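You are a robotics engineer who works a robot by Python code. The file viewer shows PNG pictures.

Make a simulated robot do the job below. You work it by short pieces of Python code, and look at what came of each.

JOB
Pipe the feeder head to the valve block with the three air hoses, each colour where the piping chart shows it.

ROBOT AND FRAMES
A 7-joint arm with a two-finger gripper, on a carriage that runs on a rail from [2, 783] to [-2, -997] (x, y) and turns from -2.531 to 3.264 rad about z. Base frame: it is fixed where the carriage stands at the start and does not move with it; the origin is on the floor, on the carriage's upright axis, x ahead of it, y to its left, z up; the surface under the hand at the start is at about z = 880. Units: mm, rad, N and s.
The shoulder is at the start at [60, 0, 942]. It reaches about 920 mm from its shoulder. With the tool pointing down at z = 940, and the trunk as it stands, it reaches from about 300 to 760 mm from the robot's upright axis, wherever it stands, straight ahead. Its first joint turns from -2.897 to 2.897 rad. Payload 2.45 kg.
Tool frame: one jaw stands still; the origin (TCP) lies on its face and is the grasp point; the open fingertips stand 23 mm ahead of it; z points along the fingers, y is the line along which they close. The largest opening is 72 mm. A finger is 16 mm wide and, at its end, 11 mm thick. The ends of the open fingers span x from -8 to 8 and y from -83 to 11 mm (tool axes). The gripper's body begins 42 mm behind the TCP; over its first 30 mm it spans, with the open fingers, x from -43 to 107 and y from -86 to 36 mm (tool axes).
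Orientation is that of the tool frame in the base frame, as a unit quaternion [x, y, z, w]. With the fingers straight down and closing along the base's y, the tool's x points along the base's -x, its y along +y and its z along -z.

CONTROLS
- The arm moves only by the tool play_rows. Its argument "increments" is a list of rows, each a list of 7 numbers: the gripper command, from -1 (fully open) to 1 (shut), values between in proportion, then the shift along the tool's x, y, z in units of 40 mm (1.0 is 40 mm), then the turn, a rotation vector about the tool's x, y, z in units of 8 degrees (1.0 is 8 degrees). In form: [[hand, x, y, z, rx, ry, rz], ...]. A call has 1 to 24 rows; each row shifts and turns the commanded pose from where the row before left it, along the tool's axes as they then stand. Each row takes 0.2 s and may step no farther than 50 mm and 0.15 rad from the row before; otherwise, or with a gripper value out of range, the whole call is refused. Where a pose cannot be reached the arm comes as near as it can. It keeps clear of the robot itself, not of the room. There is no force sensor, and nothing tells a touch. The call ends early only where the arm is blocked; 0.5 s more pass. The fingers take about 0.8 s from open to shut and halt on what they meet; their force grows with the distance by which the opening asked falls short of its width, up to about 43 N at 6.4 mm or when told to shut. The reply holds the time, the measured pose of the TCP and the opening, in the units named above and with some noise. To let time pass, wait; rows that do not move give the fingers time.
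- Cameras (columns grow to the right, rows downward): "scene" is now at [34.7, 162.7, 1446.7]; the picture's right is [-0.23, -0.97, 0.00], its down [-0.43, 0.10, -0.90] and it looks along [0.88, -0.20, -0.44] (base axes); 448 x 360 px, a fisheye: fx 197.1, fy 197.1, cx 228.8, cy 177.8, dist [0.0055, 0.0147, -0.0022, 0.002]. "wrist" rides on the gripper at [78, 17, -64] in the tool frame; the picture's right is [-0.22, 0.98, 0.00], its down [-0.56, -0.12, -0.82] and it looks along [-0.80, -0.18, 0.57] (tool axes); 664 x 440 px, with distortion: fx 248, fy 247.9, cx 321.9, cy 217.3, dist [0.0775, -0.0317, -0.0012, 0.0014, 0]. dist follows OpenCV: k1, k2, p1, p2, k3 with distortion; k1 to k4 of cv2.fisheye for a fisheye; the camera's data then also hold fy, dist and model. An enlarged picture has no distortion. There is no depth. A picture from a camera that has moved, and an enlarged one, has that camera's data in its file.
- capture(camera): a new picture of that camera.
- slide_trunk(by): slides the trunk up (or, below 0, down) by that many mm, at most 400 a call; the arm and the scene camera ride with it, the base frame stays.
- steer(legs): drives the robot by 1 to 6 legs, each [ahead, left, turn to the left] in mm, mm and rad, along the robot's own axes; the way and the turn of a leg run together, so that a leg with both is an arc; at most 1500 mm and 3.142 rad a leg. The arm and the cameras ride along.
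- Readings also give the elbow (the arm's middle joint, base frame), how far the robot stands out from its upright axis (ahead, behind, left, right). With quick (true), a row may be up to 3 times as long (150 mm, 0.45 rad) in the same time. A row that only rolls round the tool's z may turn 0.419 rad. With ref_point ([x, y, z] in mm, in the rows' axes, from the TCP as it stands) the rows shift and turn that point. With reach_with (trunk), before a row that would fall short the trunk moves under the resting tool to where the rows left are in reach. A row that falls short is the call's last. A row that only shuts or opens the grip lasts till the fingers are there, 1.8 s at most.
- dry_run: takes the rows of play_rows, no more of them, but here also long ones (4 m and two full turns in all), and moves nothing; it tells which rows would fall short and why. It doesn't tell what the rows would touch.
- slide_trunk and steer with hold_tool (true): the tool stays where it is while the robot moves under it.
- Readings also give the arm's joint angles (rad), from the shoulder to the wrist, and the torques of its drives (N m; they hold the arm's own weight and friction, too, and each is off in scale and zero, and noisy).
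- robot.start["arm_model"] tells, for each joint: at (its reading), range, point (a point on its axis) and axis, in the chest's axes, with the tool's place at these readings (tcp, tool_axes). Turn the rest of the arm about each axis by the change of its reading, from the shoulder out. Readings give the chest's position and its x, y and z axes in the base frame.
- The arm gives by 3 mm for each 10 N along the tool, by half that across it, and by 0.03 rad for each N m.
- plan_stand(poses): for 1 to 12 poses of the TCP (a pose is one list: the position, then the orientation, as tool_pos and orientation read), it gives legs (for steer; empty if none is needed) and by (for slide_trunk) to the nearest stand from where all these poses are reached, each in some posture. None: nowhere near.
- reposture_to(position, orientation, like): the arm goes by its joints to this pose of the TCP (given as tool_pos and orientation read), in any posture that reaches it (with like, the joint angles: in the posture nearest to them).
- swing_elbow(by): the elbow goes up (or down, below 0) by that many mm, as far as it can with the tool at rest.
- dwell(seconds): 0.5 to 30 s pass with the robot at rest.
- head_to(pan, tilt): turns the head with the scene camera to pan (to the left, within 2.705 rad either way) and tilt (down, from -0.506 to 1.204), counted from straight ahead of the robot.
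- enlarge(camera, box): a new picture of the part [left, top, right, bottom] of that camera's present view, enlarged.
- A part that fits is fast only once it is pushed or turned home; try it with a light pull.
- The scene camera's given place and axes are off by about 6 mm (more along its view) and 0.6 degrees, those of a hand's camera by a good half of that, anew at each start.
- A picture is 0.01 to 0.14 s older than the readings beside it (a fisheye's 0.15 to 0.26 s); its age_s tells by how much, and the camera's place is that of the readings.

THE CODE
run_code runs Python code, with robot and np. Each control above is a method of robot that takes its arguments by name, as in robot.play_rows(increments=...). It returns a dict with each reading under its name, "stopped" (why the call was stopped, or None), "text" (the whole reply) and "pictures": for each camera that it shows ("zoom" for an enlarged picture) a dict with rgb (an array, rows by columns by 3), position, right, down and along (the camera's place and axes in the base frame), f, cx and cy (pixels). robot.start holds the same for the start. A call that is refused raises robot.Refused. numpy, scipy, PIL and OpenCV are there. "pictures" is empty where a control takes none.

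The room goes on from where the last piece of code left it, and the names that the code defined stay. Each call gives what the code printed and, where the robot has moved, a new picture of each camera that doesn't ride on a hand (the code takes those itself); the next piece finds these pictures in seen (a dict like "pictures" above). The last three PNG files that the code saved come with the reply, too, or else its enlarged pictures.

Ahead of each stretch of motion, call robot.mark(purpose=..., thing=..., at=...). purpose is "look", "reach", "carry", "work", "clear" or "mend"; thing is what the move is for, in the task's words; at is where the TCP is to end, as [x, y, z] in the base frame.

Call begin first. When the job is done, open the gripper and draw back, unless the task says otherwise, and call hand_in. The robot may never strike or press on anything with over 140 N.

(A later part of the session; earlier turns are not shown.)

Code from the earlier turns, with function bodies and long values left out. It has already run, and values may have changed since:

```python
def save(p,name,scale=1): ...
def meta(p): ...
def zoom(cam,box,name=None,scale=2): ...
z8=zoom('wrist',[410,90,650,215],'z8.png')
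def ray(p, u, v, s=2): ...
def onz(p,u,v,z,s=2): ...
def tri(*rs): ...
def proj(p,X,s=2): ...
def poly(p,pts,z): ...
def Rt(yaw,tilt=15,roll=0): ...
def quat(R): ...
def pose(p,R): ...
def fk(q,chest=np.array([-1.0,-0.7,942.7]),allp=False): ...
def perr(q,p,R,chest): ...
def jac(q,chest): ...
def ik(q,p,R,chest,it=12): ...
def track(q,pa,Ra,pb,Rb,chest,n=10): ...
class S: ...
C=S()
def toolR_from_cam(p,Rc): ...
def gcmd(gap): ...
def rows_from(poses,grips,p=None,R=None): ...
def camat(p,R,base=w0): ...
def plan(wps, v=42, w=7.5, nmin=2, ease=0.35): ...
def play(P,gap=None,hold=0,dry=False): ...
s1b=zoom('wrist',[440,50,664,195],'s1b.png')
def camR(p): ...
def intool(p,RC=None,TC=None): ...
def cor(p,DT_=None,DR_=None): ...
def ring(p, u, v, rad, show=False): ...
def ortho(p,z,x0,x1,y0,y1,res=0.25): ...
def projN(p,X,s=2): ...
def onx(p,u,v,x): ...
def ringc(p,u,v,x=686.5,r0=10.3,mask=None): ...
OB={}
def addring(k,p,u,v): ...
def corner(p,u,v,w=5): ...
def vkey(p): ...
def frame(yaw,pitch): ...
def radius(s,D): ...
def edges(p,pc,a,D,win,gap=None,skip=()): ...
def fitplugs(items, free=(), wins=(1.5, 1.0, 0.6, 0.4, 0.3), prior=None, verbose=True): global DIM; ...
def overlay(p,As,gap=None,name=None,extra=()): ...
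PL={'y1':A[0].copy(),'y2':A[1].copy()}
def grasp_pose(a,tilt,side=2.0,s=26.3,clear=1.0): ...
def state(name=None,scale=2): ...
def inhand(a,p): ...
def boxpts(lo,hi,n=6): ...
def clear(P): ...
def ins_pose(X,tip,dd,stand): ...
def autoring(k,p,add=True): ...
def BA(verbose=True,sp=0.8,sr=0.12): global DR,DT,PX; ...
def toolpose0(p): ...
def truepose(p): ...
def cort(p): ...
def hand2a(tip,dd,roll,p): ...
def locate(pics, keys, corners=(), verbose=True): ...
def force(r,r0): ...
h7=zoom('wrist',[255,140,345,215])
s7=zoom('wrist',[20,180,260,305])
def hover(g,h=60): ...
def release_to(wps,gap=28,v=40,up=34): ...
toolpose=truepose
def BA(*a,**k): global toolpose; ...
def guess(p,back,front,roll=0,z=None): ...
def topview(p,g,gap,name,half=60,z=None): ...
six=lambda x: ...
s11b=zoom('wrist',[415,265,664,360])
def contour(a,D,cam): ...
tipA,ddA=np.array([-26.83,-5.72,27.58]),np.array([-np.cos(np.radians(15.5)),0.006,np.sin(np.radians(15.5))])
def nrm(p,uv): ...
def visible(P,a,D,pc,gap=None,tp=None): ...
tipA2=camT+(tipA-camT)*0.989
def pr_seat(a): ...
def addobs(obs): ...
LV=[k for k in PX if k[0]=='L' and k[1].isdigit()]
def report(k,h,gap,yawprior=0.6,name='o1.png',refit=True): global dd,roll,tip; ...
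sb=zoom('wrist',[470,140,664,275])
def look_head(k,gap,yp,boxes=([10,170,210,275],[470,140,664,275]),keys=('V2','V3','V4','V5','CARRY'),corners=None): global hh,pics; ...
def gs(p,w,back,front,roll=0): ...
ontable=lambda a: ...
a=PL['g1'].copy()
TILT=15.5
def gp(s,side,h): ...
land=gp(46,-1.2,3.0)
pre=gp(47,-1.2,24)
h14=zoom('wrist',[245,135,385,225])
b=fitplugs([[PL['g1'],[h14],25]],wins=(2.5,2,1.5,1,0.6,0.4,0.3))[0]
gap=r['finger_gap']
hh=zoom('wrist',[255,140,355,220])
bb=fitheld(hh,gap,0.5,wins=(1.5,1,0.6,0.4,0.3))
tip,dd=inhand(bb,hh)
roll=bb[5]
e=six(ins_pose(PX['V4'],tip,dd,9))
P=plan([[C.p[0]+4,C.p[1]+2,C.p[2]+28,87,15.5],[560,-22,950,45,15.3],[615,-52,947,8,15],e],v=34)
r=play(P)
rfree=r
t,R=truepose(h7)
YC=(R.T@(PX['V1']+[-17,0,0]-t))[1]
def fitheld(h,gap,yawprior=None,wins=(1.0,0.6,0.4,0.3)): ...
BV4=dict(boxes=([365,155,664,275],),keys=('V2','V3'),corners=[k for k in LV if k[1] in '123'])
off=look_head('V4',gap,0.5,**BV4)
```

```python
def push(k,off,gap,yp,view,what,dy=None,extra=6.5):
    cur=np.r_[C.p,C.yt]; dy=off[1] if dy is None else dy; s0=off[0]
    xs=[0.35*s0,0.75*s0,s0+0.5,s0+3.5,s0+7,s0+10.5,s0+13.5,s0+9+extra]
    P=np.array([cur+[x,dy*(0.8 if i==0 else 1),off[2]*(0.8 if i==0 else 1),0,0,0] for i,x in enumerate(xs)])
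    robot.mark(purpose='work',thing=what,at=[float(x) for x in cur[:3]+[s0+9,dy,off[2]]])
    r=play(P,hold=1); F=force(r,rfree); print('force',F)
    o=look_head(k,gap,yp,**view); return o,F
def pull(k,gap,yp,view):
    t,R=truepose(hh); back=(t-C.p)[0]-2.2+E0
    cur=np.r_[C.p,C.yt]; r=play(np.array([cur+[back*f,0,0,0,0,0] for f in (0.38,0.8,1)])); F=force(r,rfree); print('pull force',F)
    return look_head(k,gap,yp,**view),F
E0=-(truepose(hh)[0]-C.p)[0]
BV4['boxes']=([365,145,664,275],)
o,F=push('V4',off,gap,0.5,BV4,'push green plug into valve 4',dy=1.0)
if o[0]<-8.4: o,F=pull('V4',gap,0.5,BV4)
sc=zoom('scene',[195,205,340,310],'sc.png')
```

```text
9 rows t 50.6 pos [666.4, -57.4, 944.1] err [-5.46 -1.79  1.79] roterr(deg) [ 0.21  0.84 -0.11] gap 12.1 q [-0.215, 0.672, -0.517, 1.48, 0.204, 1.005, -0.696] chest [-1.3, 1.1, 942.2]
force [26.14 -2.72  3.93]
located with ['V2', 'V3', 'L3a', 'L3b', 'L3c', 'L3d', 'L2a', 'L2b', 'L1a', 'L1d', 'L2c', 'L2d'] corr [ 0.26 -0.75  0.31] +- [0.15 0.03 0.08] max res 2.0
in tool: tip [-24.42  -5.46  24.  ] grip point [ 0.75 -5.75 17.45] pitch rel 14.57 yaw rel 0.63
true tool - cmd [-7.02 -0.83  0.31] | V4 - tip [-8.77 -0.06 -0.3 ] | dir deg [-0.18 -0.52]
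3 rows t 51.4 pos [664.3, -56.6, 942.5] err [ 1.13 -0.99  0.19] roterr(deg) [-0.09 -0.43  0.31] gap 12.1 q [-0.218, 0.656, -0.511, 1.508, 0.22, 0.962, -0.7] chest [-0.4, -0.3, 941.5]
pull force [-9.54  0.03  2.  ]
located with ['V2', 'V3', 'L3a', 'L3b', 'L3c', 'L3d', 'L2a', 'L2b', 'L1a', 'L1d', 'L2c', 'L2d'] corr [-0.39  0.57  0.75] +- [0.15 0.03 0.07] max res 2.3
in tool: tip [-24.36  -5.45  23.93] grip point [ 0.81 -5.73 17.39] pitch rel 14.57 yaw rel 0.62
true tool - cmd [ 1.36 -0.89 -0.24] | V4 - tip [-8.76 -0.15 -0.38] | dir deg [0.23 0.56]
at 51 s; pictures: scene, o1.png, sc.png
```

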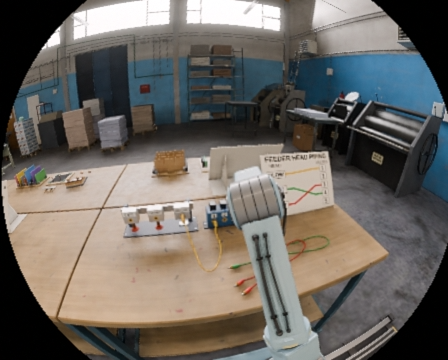

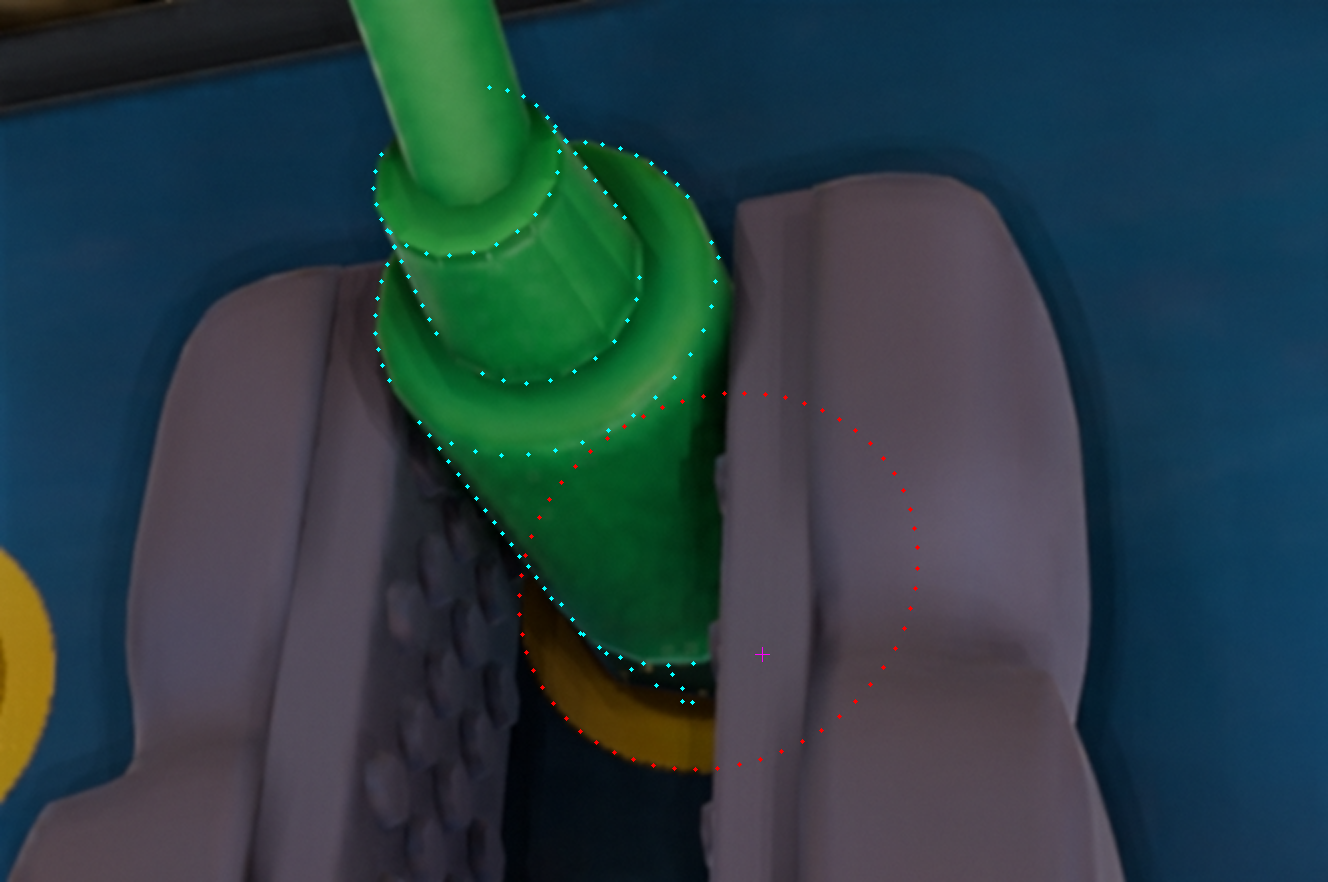

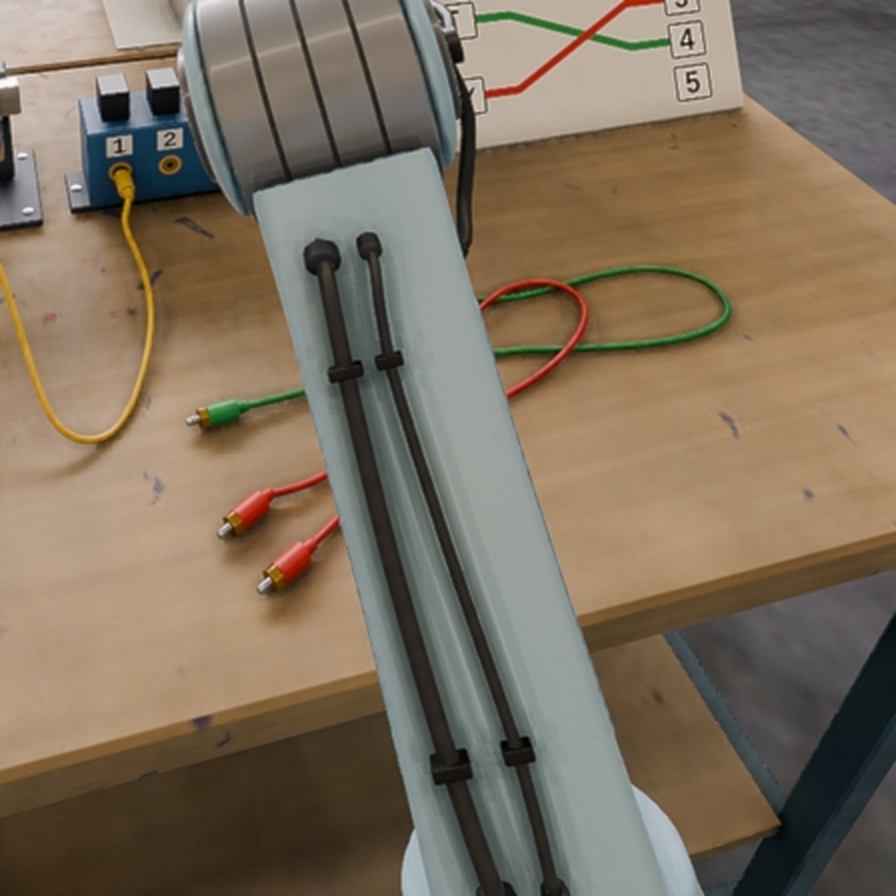

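```python
ofs=PL['r1'][:3]-onz(sc,221,535,887); T_=onz(sc,187,421,887)+ofs; B_=onz(sc,245,406,887)+ofs; print(ofs,T_,B_)
a=np.r_[T_,np.degrees(np.arctan2(*(T_-B_)[[1,0]])),0,0]; print(a)
g=six(grasp_pose(a,14)); H=hover(g,56)
P=release_to([[560,-40,985,45,14.5],H]); print(clear(P),play(P,gap=26,dry=True),len(P))
robot.mark(purpose='clear',thing='green plug in valve 4',at=[float(x) for x in P[4][:3]])
r=play(P[:2],gap=26)
robot.mark(purpose='reach',thing='green hose, second plug',at=[float(x) for x in g[:3]])
r=play(P[2:],gap=26)
w16=state('w16.png'); p16=zoom('wrist',[255,60,365,145]); s16=zoom('wrist',[0,175,170,290])
locate([s16],['V2'],['L1a','L1b','L1c','L1d','L2a','L2b','L2c','L2d'],verbose=False)
a=fitplugs([[a,[p16],26]],wins=(3,2.5,2,1.5,1,0.6,0.4,0.3),prior=ontable)[0]; overlay(p16,[a],26,'o1.png');
```

```text
[-3.73 -0.87 -0.03] [457.57  65.74 886.97] [460.08  23.83 886.97]
[457.57  65.74 886.97  93.43   0.     0.  ]
{'valve': 26, 'coils': 7, 'head': 145, 'chart': 34, 'table': 75} ('every row is in reach', 18) 18
2 rows t 52.3 pos [664.4, -56.4, 943.2] err [ 0.21 -2.59  0.89] roterr(deg) [ 0.09  0.04 -0.13] gap 26.4 q [-0.222, 0.66, -0.515, 1.503, 0.215, 0.974, -0.691] chest [-0.8, -0.3, 941.5]
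16 rows t 55.9 pos [452.2, 19.6, 960.1] err [ 0.96 -1.27  0.51] roterr(deg) [-0.02 -0.08 -0.09] gap 26.4 q [0.012, 0.236, -0.058, 2.082, 0.056, 1.03, -2.19] chest [-0.9, -0.3, 941.3]
cam-derived pos [452.76  20.07 958.74] minus cmd [ 1.52 -0.8  -0.85] rot [-0.1  -0.1  -0.35]
Traceback (most recent call last):
  File "code58", line 11, in <module>
    locate([s16],['V2'],['L1a','L1b','L1c','L1d','L2a','L2b','L2c','L2d'],verbose=False)
    ~~~~~~^^^^^^^^^^^^^^^^^^^^^^^^^^^^^^^^^^^^^^^^^^^^^^^^^^^^^^^^^^^^^^^^^^^^^^^^^^^^^^
  File "code27", line 28, in locate
    print('located with',[o[0] for o in obs],'corr',f.x[:3],'+-',sd[:3],'max res',np.abs(f.fun[:-6]).max().round(1)); return obs
                                                                                  ~~~~~~~~~~~~~~~~~~~~~~^^
ValueError: zero-size array to reduction operation maximum which has no identity
at 56 s; pictures: scene, w16.png
```

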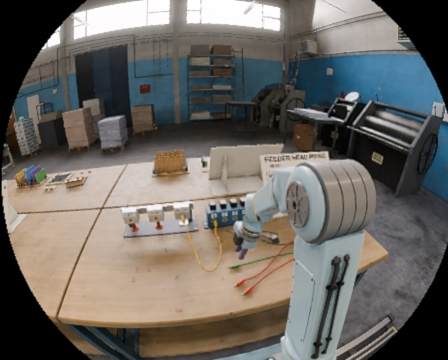

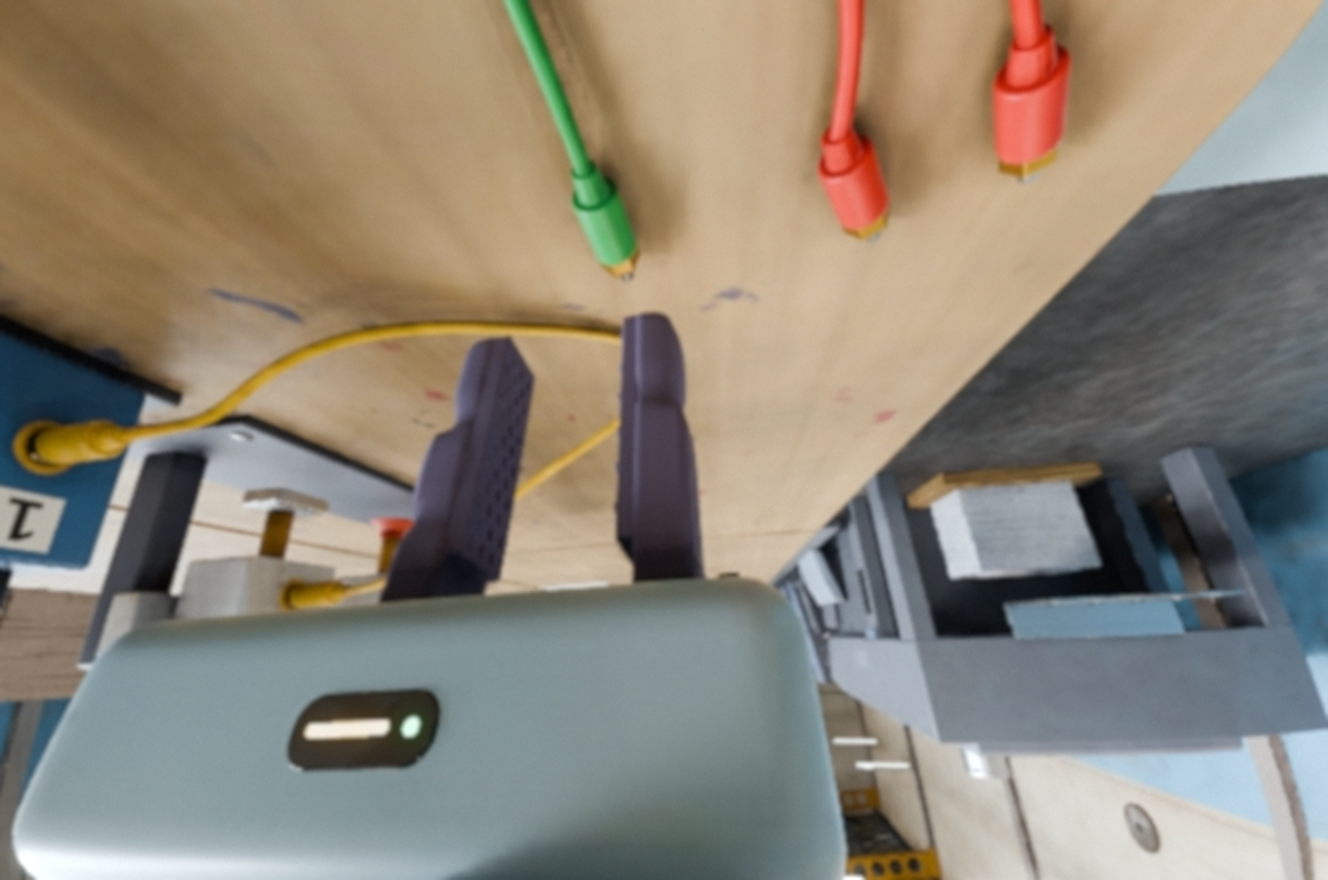

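```python
a=fitplugs([[gs(p16,w16,(586,175),(626,270)),[p16],26]],wins=(2,1.5,1,0.6,0.4,0.3))[0]; overlay(p16,[a],26,'o2.png'); print('centre z',a[2]-25*np.sin(np.radians(a[4])))
def descend(a,p,tilt,what,gap=26,side=2.3,s=26.8):
    global hh
    err=toolpose(p)[0]-C.p; zc=a[2]-25*np.sin(np.radians(a[4]))
    g=six(grasp_pose(a,tilt,side=side,s=s,clear=0.9)); g[:2]-=err[:2]*0.8
    pre=g.copy(); pre[2]+=20; pre[:2]-=2*frame(g[3],0)[0][:2]
    robot.mark(purpose='reach',thing=what,at=[float(x) for x in g[:3]])
    r=play(plan([pre,g],v=22),gap=gap)
    hh=zoom('wrist',[245,135,365,225]); b=fitplugs([[a,[hh],gap]],wins=(2.5,2,1.5,1,0.6,0.4,0.3))[0]; overlay(hh,[b],gap,'o1.png'); return b,inhand(b,hh)
b,(tip,dd)=descend(a,p16,15,'green hose, second plug')
```

```text
[457.17  64.96 887.5   95.71   2.26  -6.68] +- [0.04 0.18 0.14 0.08 0.16 1.24] [159]
median res 0.41
centre z 886.5164187136477
4 rows t 56.9 pos [450.9, 32.8, 905.2] err [ 1.03 -0.23  0.01] roterr(deg) [ 0.06 -0.15 -0.17] gap 26.4 q [0.021, 0.33, -0.016, 2.157, 0.18, 0.85, -2.238] chest [-0.5, -0.2, 942.2]
[456.03  64.05 886.27  95.42   0.6   -8.23] +- [0.06 0.18 0.09 0.12 0.15 0.88] [116]
median res 0.36
in tool: tip [-24.8  -9.4  23.5] grip point [ 0.4  -9.37 17.11] pitch rel 14.23 yaw rel -0.06
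at 57 s; pictures: scene, o2.png, o1.png
```

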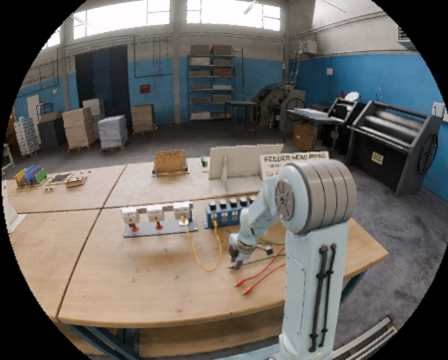

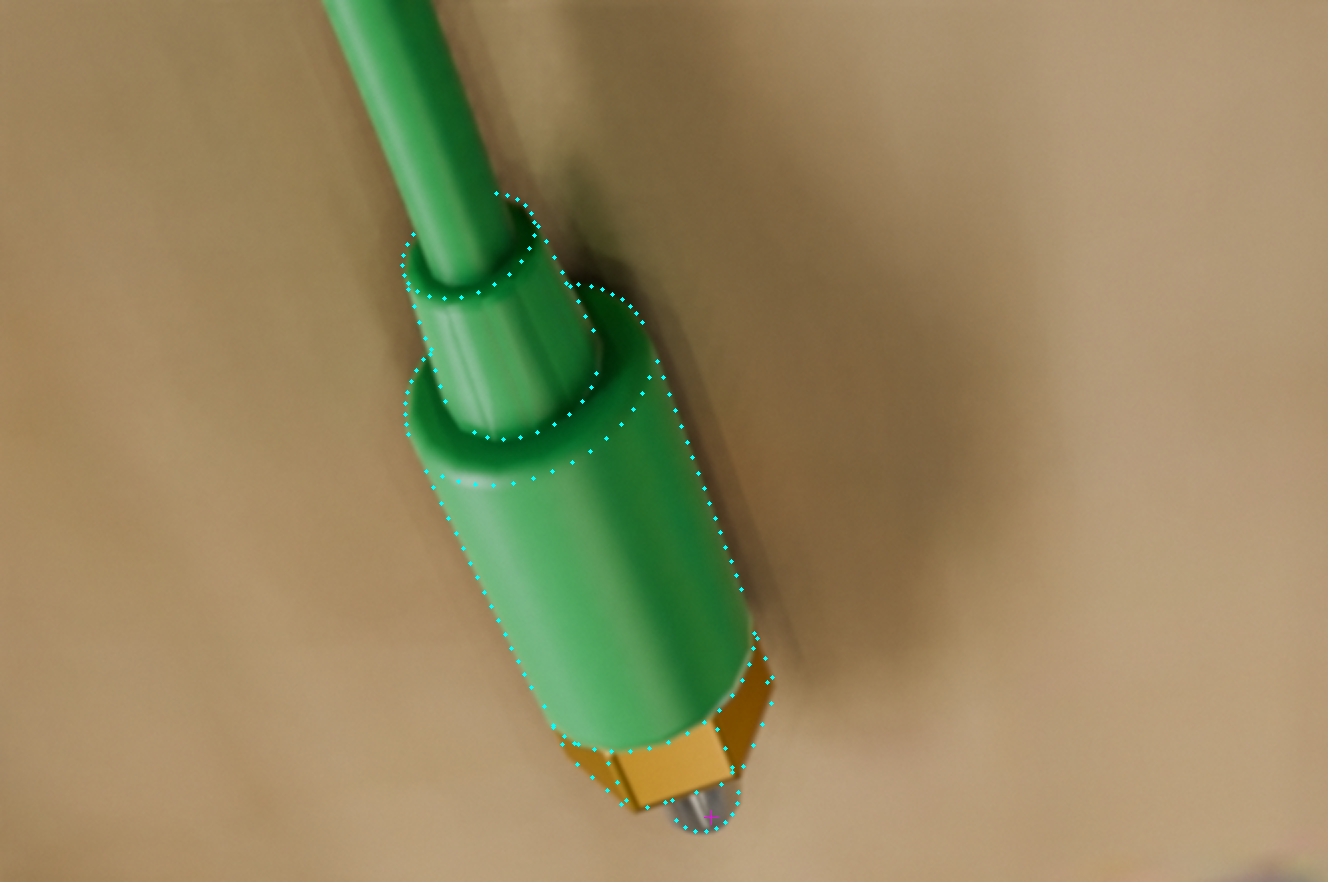

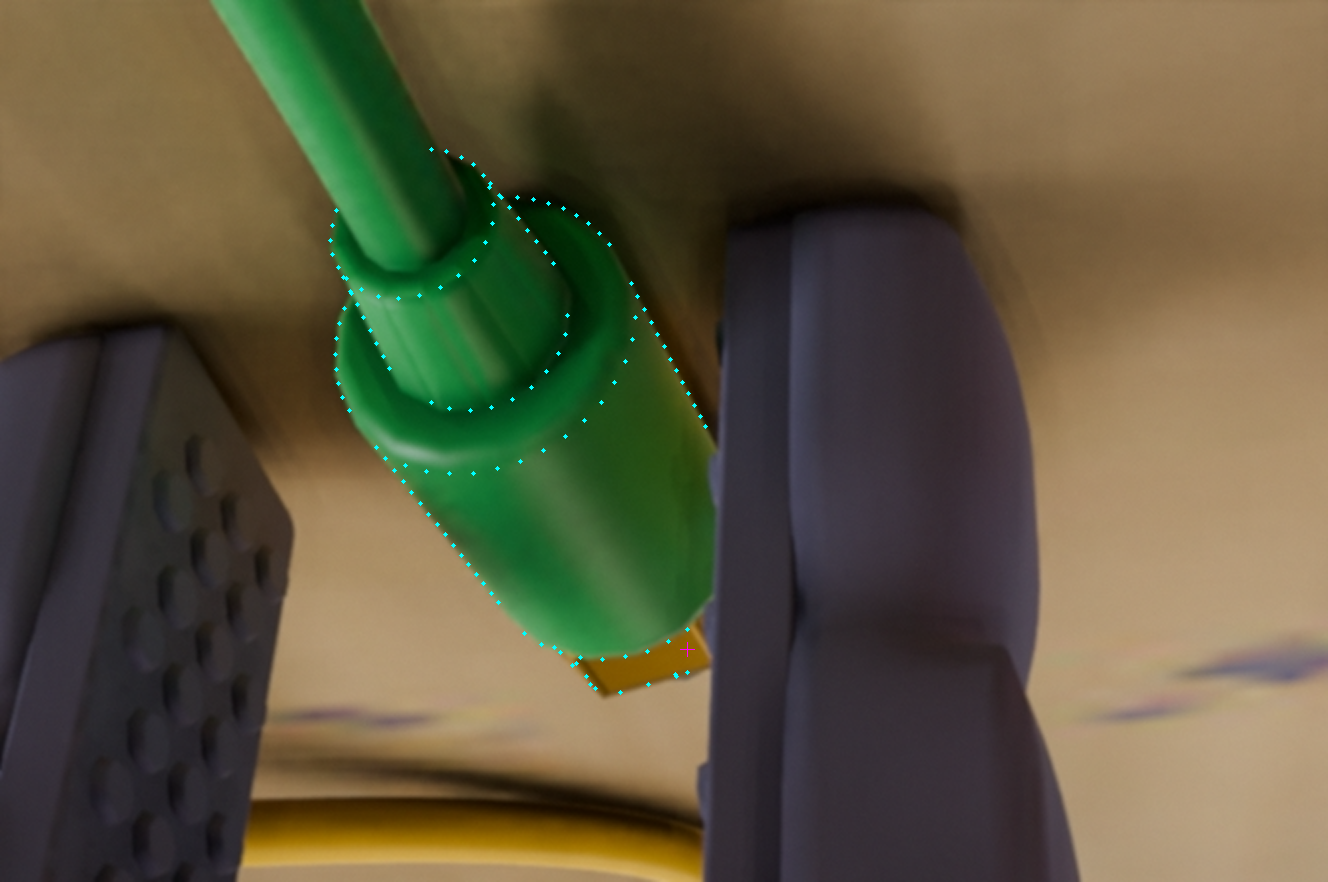

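```python
roll=b[5]; tip[1]=-5.6
r=play(np.array([np.r_[C.p,C.yt]]),gap=0); gap=r['finger_gap']
hh=zoom('wrist',[255,140,355,220]); bb=fitheld(hh,gap,0.5,wins=(1.5,1,0.6,0.4,0.3)); tip,dd=inhand(bb,hh); roll=bb[5]; overlay(hh,[bb],gap,'o2.png')
assert 11<gap<14
robot.mark(purpose='carry',thing='green hose plug to LIFT',at=[float(x) for x in ins_pose(PX['LIFT'],tip,dd,-9)[:3]])
P=plan([[C.p[0]-2,C.p[1]+8,C.p[2]+26,95,15],[438,110,962,88,14.5]],v=34)
r=play(P); ra=r
r=robot.steer(legs=[[0,110,0]]); print(r['text'])
```

```text
1 rows t 57.6 pos [451.1, 32.3, 904.7] err [ 1.23 -0.73 -0.49] roterr(deg) [-0.11 -0.17 -0.1 ] gap 12.3 q [0.021, 0.33, -0.016, 2.155, 0.178, 0.85, -2.238] chest [-0.4, -0.2, 942.1]
in tool: tip [-24.89  -5.76  22.32] grip point [ 0.34 -5.66 16.06] pitch rel 13.93 yaw rel -0.21
6 rows t 59.3 pos [439.6, 108.3, 960.9] err [ 1.6 -1.7 -1.1] roterr(deg) [ 0.05 -0.12 -0.3 ] gap 12.3 q [-0.154, 0.204, 0.01, 2.121, 0.108, 0.923, -1.859] chest [-0.3, -0.2, 942.1]
t: 60.7
tool_pos: [439.5, 217.6, 961.2]
orientation: [-0.687, 0.715, 0.087, 0.092]
finger_gap: 12.3
joint angles: [-0.154, 0.204, 0.01, 2.121, 0.11, 0.923, -1.859]
joint torques: [-0.48, -15.39, 0.04, -6.73, 0.11, 0.0, 0.02]
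elbow: [178.6, 128.5, 1332.7]
trunk travel left (down, up): [-425.0, 165.0]
robot x, y, heading: [-1.2, 111.4, 0.001]
stands out: [518.0, 228.0, 883.0, 1317.0]
chest position: [-0.2, 110.7, 943.4]
chest axes: [[1.0, 0.0, 0.0], [0.0, 1.0, 0.0], [0.0, 0.0, 1.0]]
head pan, tilt: [-0.227, 0.452]
at 61 s; pictures: scene, o2.png
```

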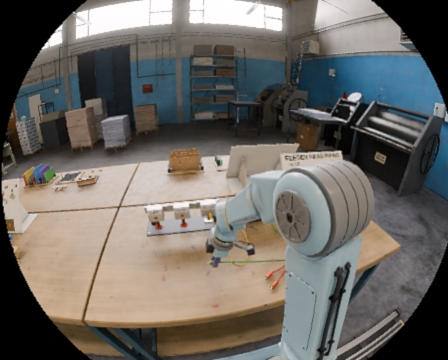

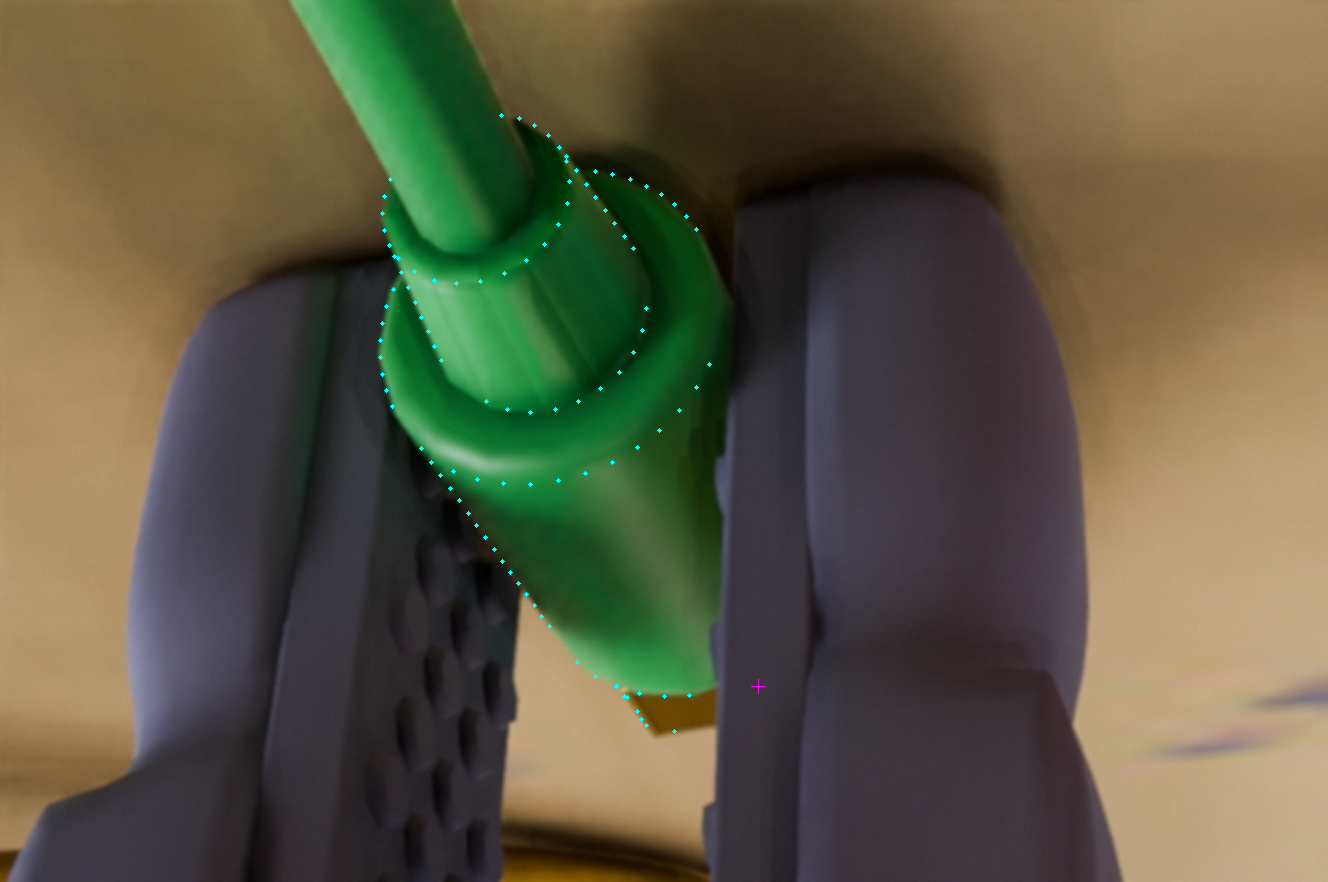

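```python
C.p=C.p+np.array([0.2,110.3,0.3]); w17=state('w17.png')
sc=zoom('scene',[140,190,340,310],'sc.png')
OB['LCa']=[corner(s11b,249,495),corner(s1b,966,509),corner(z8,586,495)]
OB['LCb']=[corner(s11b,570,488),corner(s1b,1282,463),corner(z8,795,467)]
OB['LCd']=[corner(s11b,279,617),corner(s1b,1007,574),corner(z8,610,537)]
OB['LLa']=[corner(s11b,853,481),corner(z8,1007,434)]
OB['LLb']=[corner(s11b,1133,475),corner(z8,1238,403)]
OB['LLd']=[corner(s11b,903,594),corner(z8,1045,478)]
OB['LLc']=[corner(s11b,1187,586),corner(z8,1280,443)]
for k in ['LCa','LCb','LCd','LLa','LLb','LLc','LLd']: print(k,*tri(*[ray(cor(p),u,v) for p,u,v in OB[k]]))
save(sb,'sb.png',2)
```

```text
cam-derived pos [438.98 217.63 960.34] minus cmd [ 0.78 -2.67 -1.96] rot [ 0.17 -0.29 -0.24]
LCa [685.28 284.21 990.54] [0.01 0.03 0.02]
LCb [684.82 340.92 990.89] [0.66 1.68 1.21]
LCd [ 685.86  284.58 1007.5 ] [0.13 0.12 0.25]
LLa [685.47 394.23 990.4 ] [0.01 0.01]
LLb [685.39 450.82 990.61] [0.05 0.05]
LLc [ 685.61  450.92 1007.02] [0.31 0.31]
LLd [ 689.5   399.18 1007.52] [0.07 0.07]
at 61 s; pictures: w17.png, sc.png, sb.png
```

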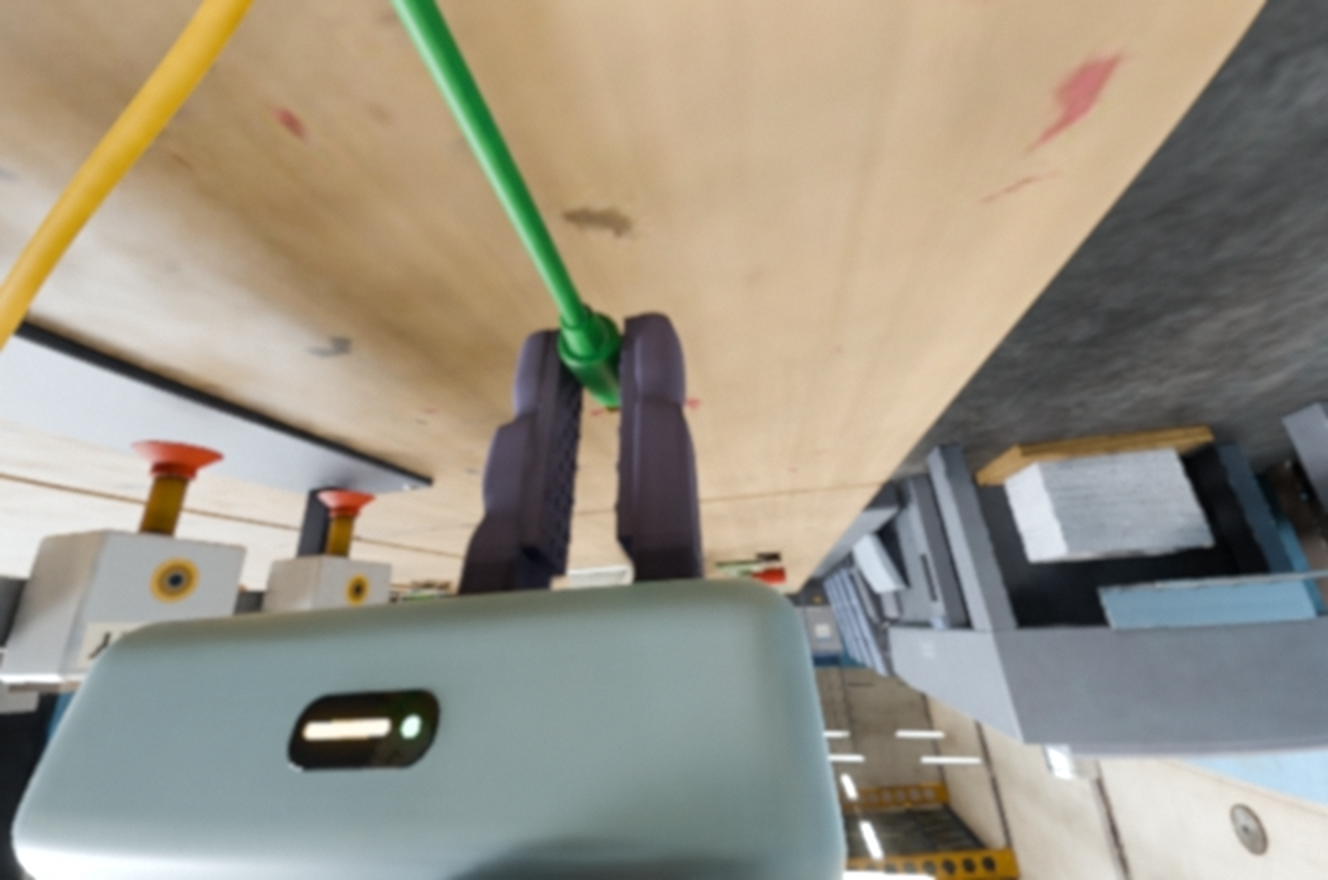

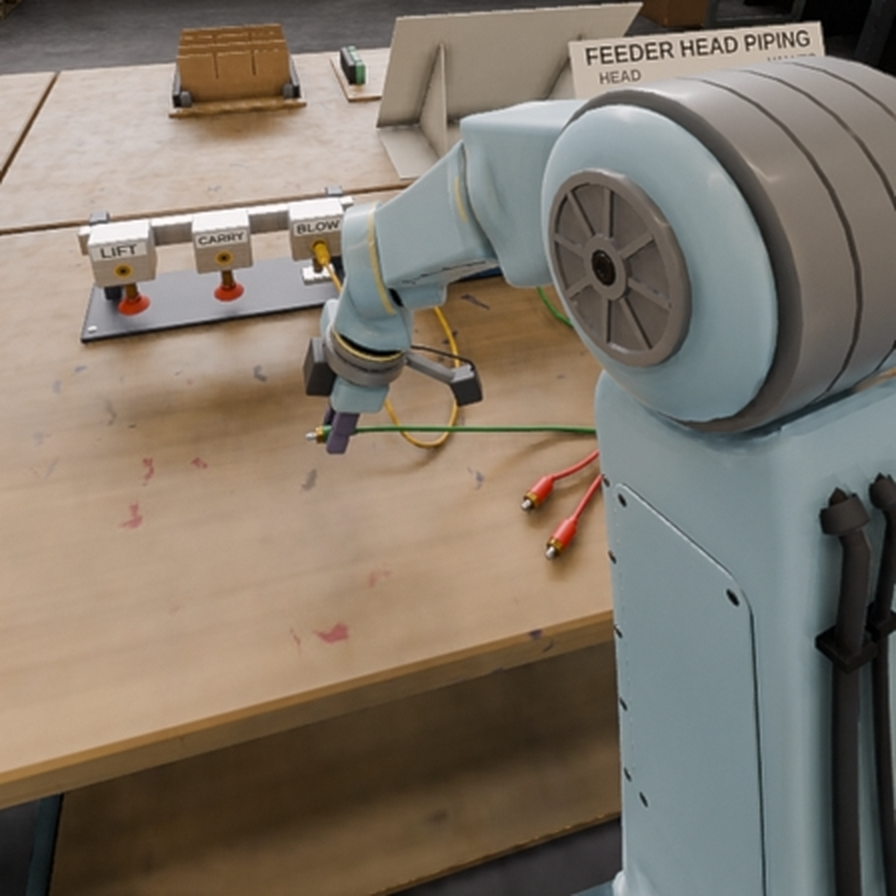

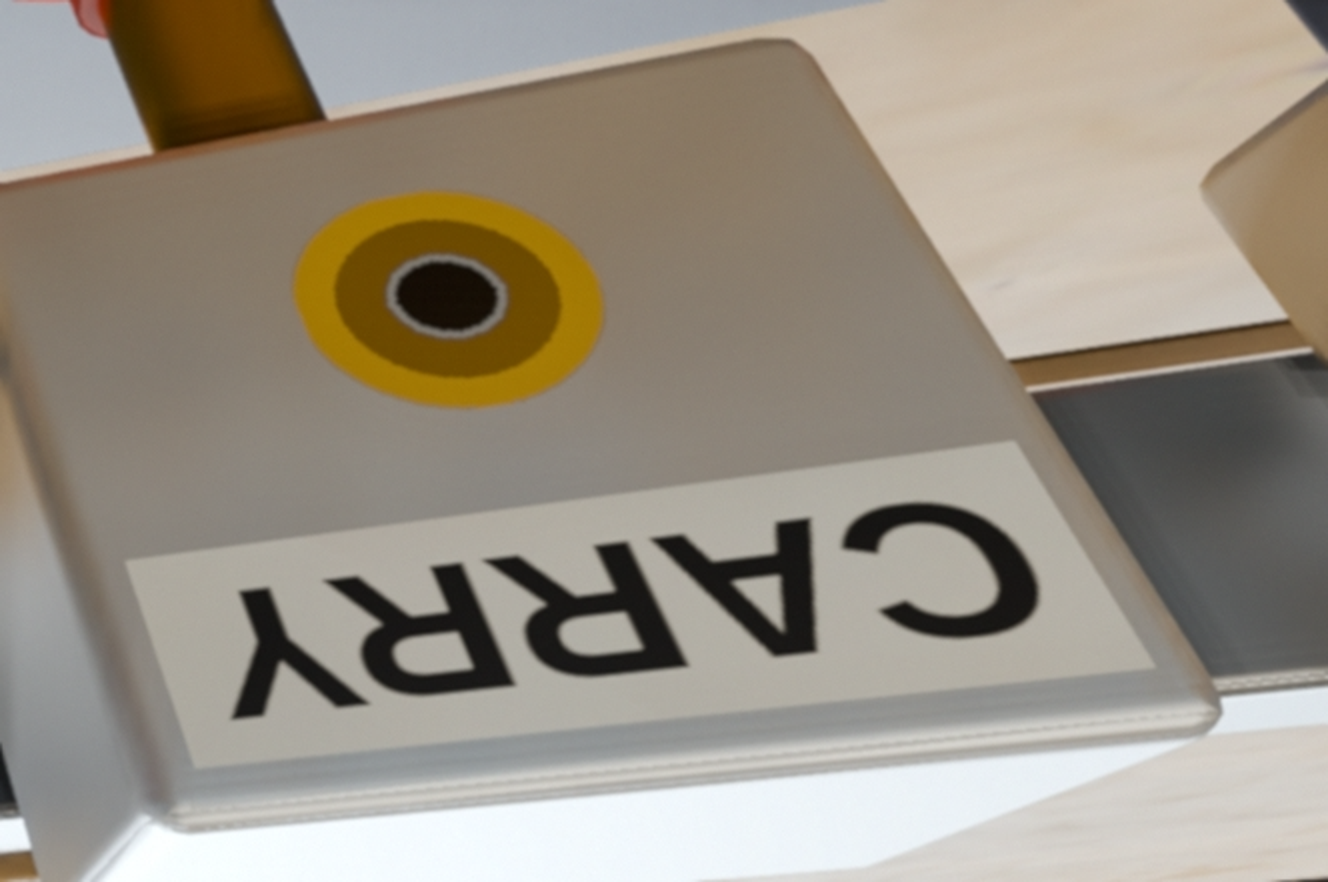

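```python
for k in ['LCa','LCb','LCd','LLa','LLb','LLc','LLd']: del OB[k]
LO={}
for n,(u,v) in dict(a=(126,561),b=(1015,441),c=(1154,667),d=(194,768)).items():
    q=corner(sb,u,v); LO[n]=onx(cor(sb),q[1],q[2],685.35)-PX['CARRY']; print(n,LO[n])
PX['LIFT']=np.array([685.42,422.1,971.93])
for c,k in dict(B='BLOW',C='CARRY',L='LIFT').items():
    for n in LO: PX['H'+c+n]=PX[k]+LO[n]
e=six(ins_pose(PX['LIFT'],tip,dd,10)); e[:3]+=[0,1.3,0.8]; print(e)
P=plan([[480,340,975,55,14.3],[590,420,987,10,14],e],v=38); print(clear(P),clear([six(ins_pose(PX['LIFT'],tip,dd,-10))]),play(np.vstack([P,e+[26,0,0,0,0,0]]),dry=True))
```

```text
a [ -0.05 -27.87  18.58]
b [-0.05 28.04 18.52]
c [-0.05 28.01 35.49]
d [ -0.05 -27.89  35.57]
[645.86 429.05 988.4    0.21  13.93   0.  ]
{'valve': 180, 'coils': 198, 'head': 28, 'chart': 365, 'table': 96} {'valve': 252, 'coils': 261, 'head': 23, 'chart': 517, 'table': 122} ('every row is in reach', 16)
at 61 s; pictures: scene
```

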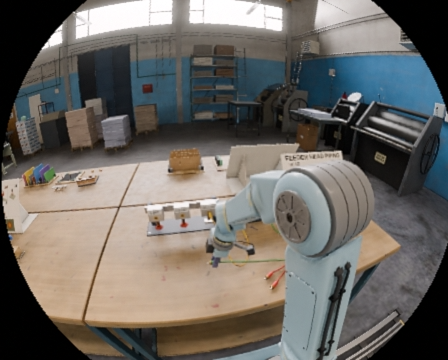

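```python
r=play(P); rfree=r
w18=state('w18.png'); sc=zoom('scene',[140,190,370,310],'sc.png')
```

```text
15 rows t 64.8 pos [647.4, 427.3, 988.9] err [ 1.54 -1.75  0.5 ] roterr(deg) [ 0.13 -0.43 -0.31] gap 12.3 q [-0.716, 0.777, -0.389, 1.08, -0.182, 1.295, 0.037] chest [-0.4, 110.7, 942.5]
cam-derived pos [647.09 429.   988.89] minus cmd [ 1.22 -0.05  0.49] rot [ 0.22 -0.24 -0.25]
at 67 s; pictures: scene, w18.png, sc.png
```

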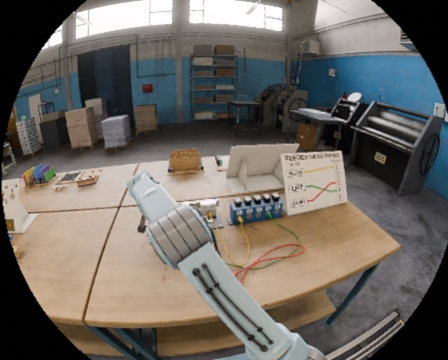

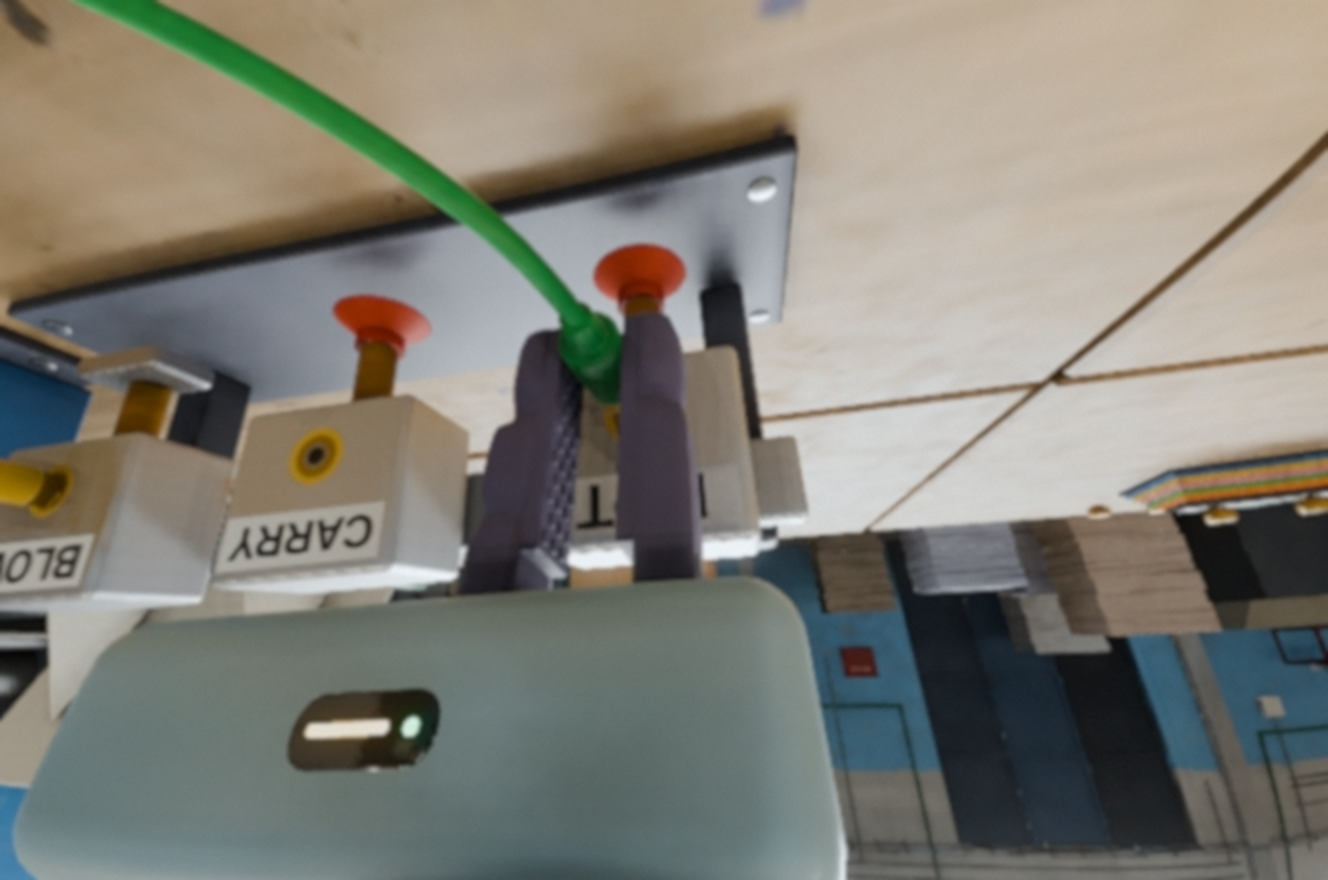

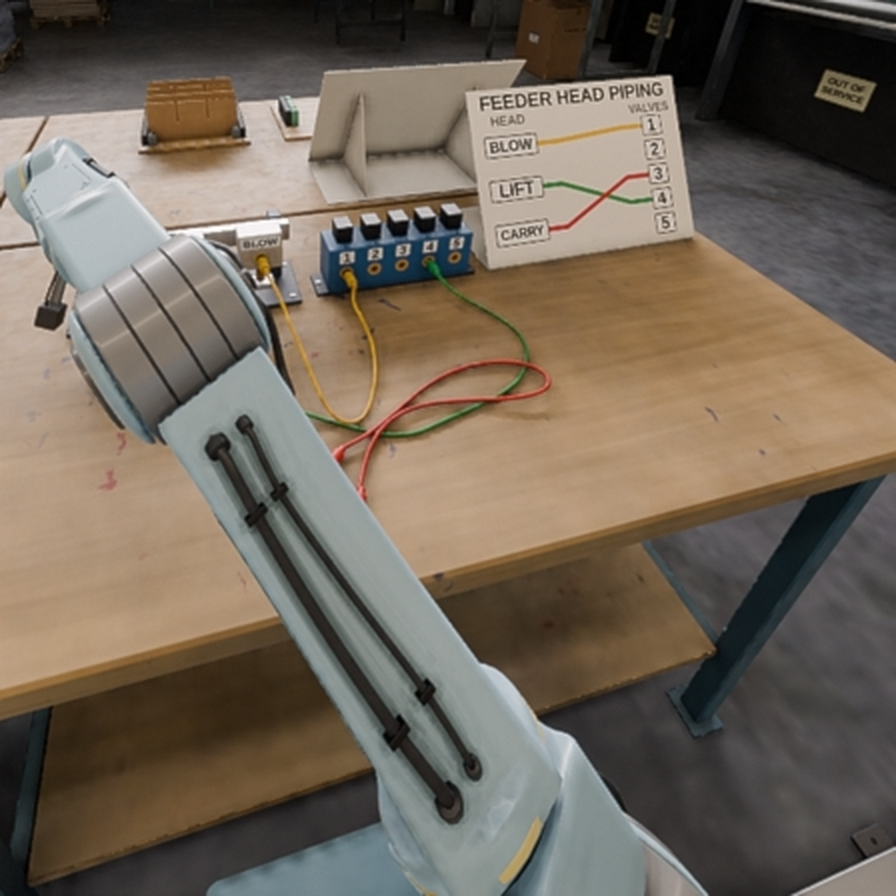

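```python
BL=dict(boxes=([0,200,215,305],[280,185,400,285]),keys=('CARRY',),corners=['HCa','HCb','HCc','HCd','HBb','HBc','HLb','HLc'])
off=look_head('LIFT',gap,0.3,**BL)
```

```text
located with ['CARRY', 'HCb', 'HCc', 'HCd', 'HBb', 'HBc'] corr [-0.96 -1.52 -0.32] +- [0.34 0.19 0.17] max res 1.5
in tool: tip [-25.35  -5.71  22.77] grip point [-0.1  -5.86 16.56] pitch rel 13.81 yaw rel 0.35
true tool - cmd [ 1.13 -0.11  0.59] | LIFT - tip [ 8.27 -1.19 -1.17] | dir deg [0.33 0.37]
at 70 s; pictures: o1.png
```

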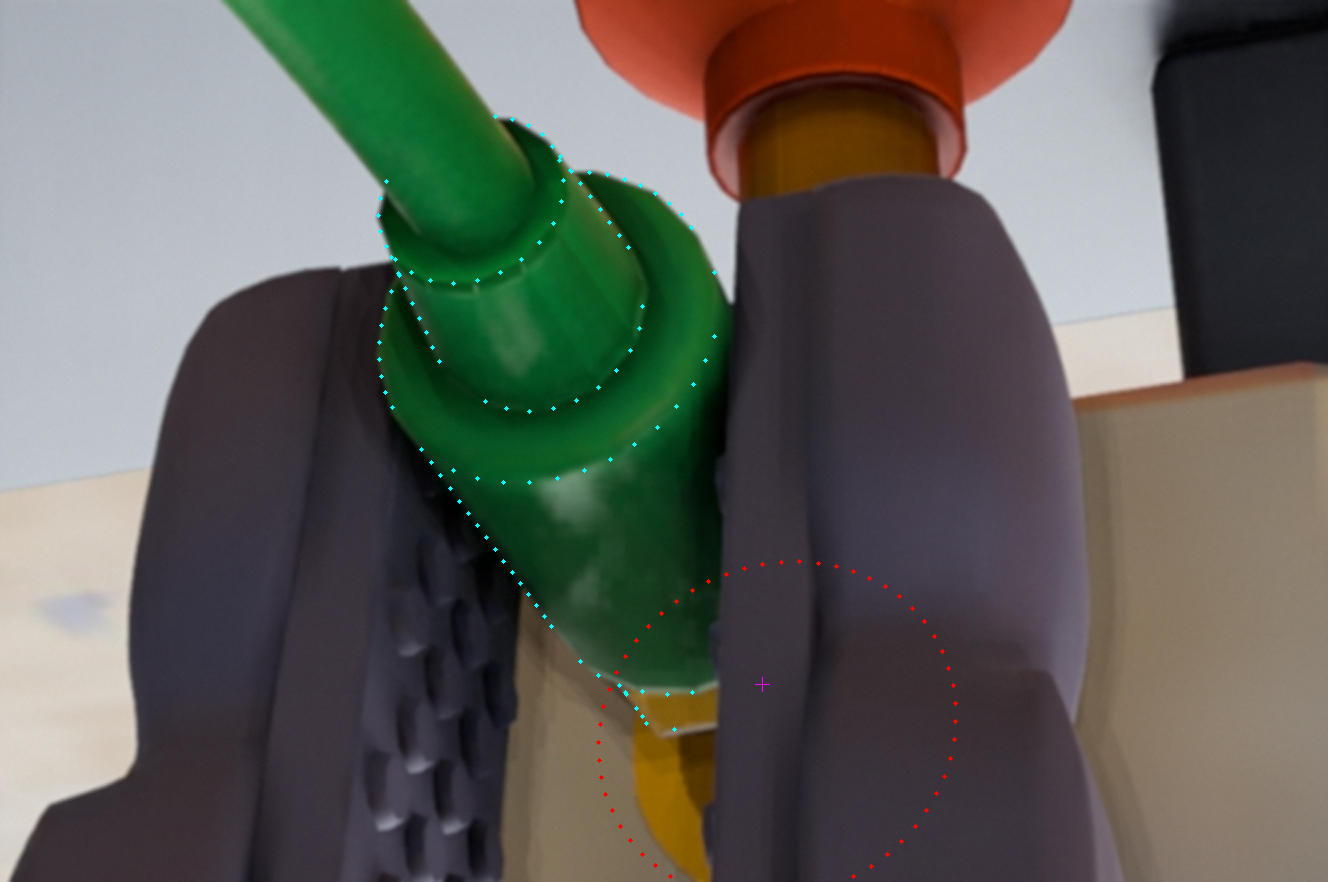

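```python
print([vkey(p)[:3] for p in [hh]+pics])
def same(ps):
    for p in ps[1:]:
        for k in('position','right','down','along'): p[k]=ps[0][k].copy()
    return ps
def look_head(k,gap,yp,boxes,keys,corners):
    global hh,pics
    hh=zoom('wrist',[255,140,355,220]); pics=[zoom('wrist',list(b_)) for b_ in boxes]; same([hh]+pics)
    locate(pics,list(keys),corners,verbose=False); return report(k,hh,gap,yp)
off=look_head('LIFT',gap,0.3,**BL)
sc=zoom('scene',[200,215,320,305],'sc.png')
```

```text
[(np.float64(555.7), np.float64(445.8), np.float64(1032.0)), (np.float64(555.7), np.float64(445.8), np.float64(1032.0)), (np.float64(555.7), np.float64(445.8), np.float64(1032.0))]
located with ['CARRY', 'HCb', 'HCc', 'HCd', 'HBb', 'HBc', 'HLb'] corr [-1.06 -1.48 -0.32] +- [0.17 0.07 0.1 ] max res 1.4
in tool: tip [-25.36  -5.69  22.75] grip point [-0.11 -5.86 16.56] pitch rel 13.77 yaw rel 0.39
true tool - cmd [ 0.07 -1.59  0.27] | LIFT - tip [ 9.33  0.29 -0.88] | dir deg [0.37 0.42]
at 70 s; pictures: o1.png, sc.png
```

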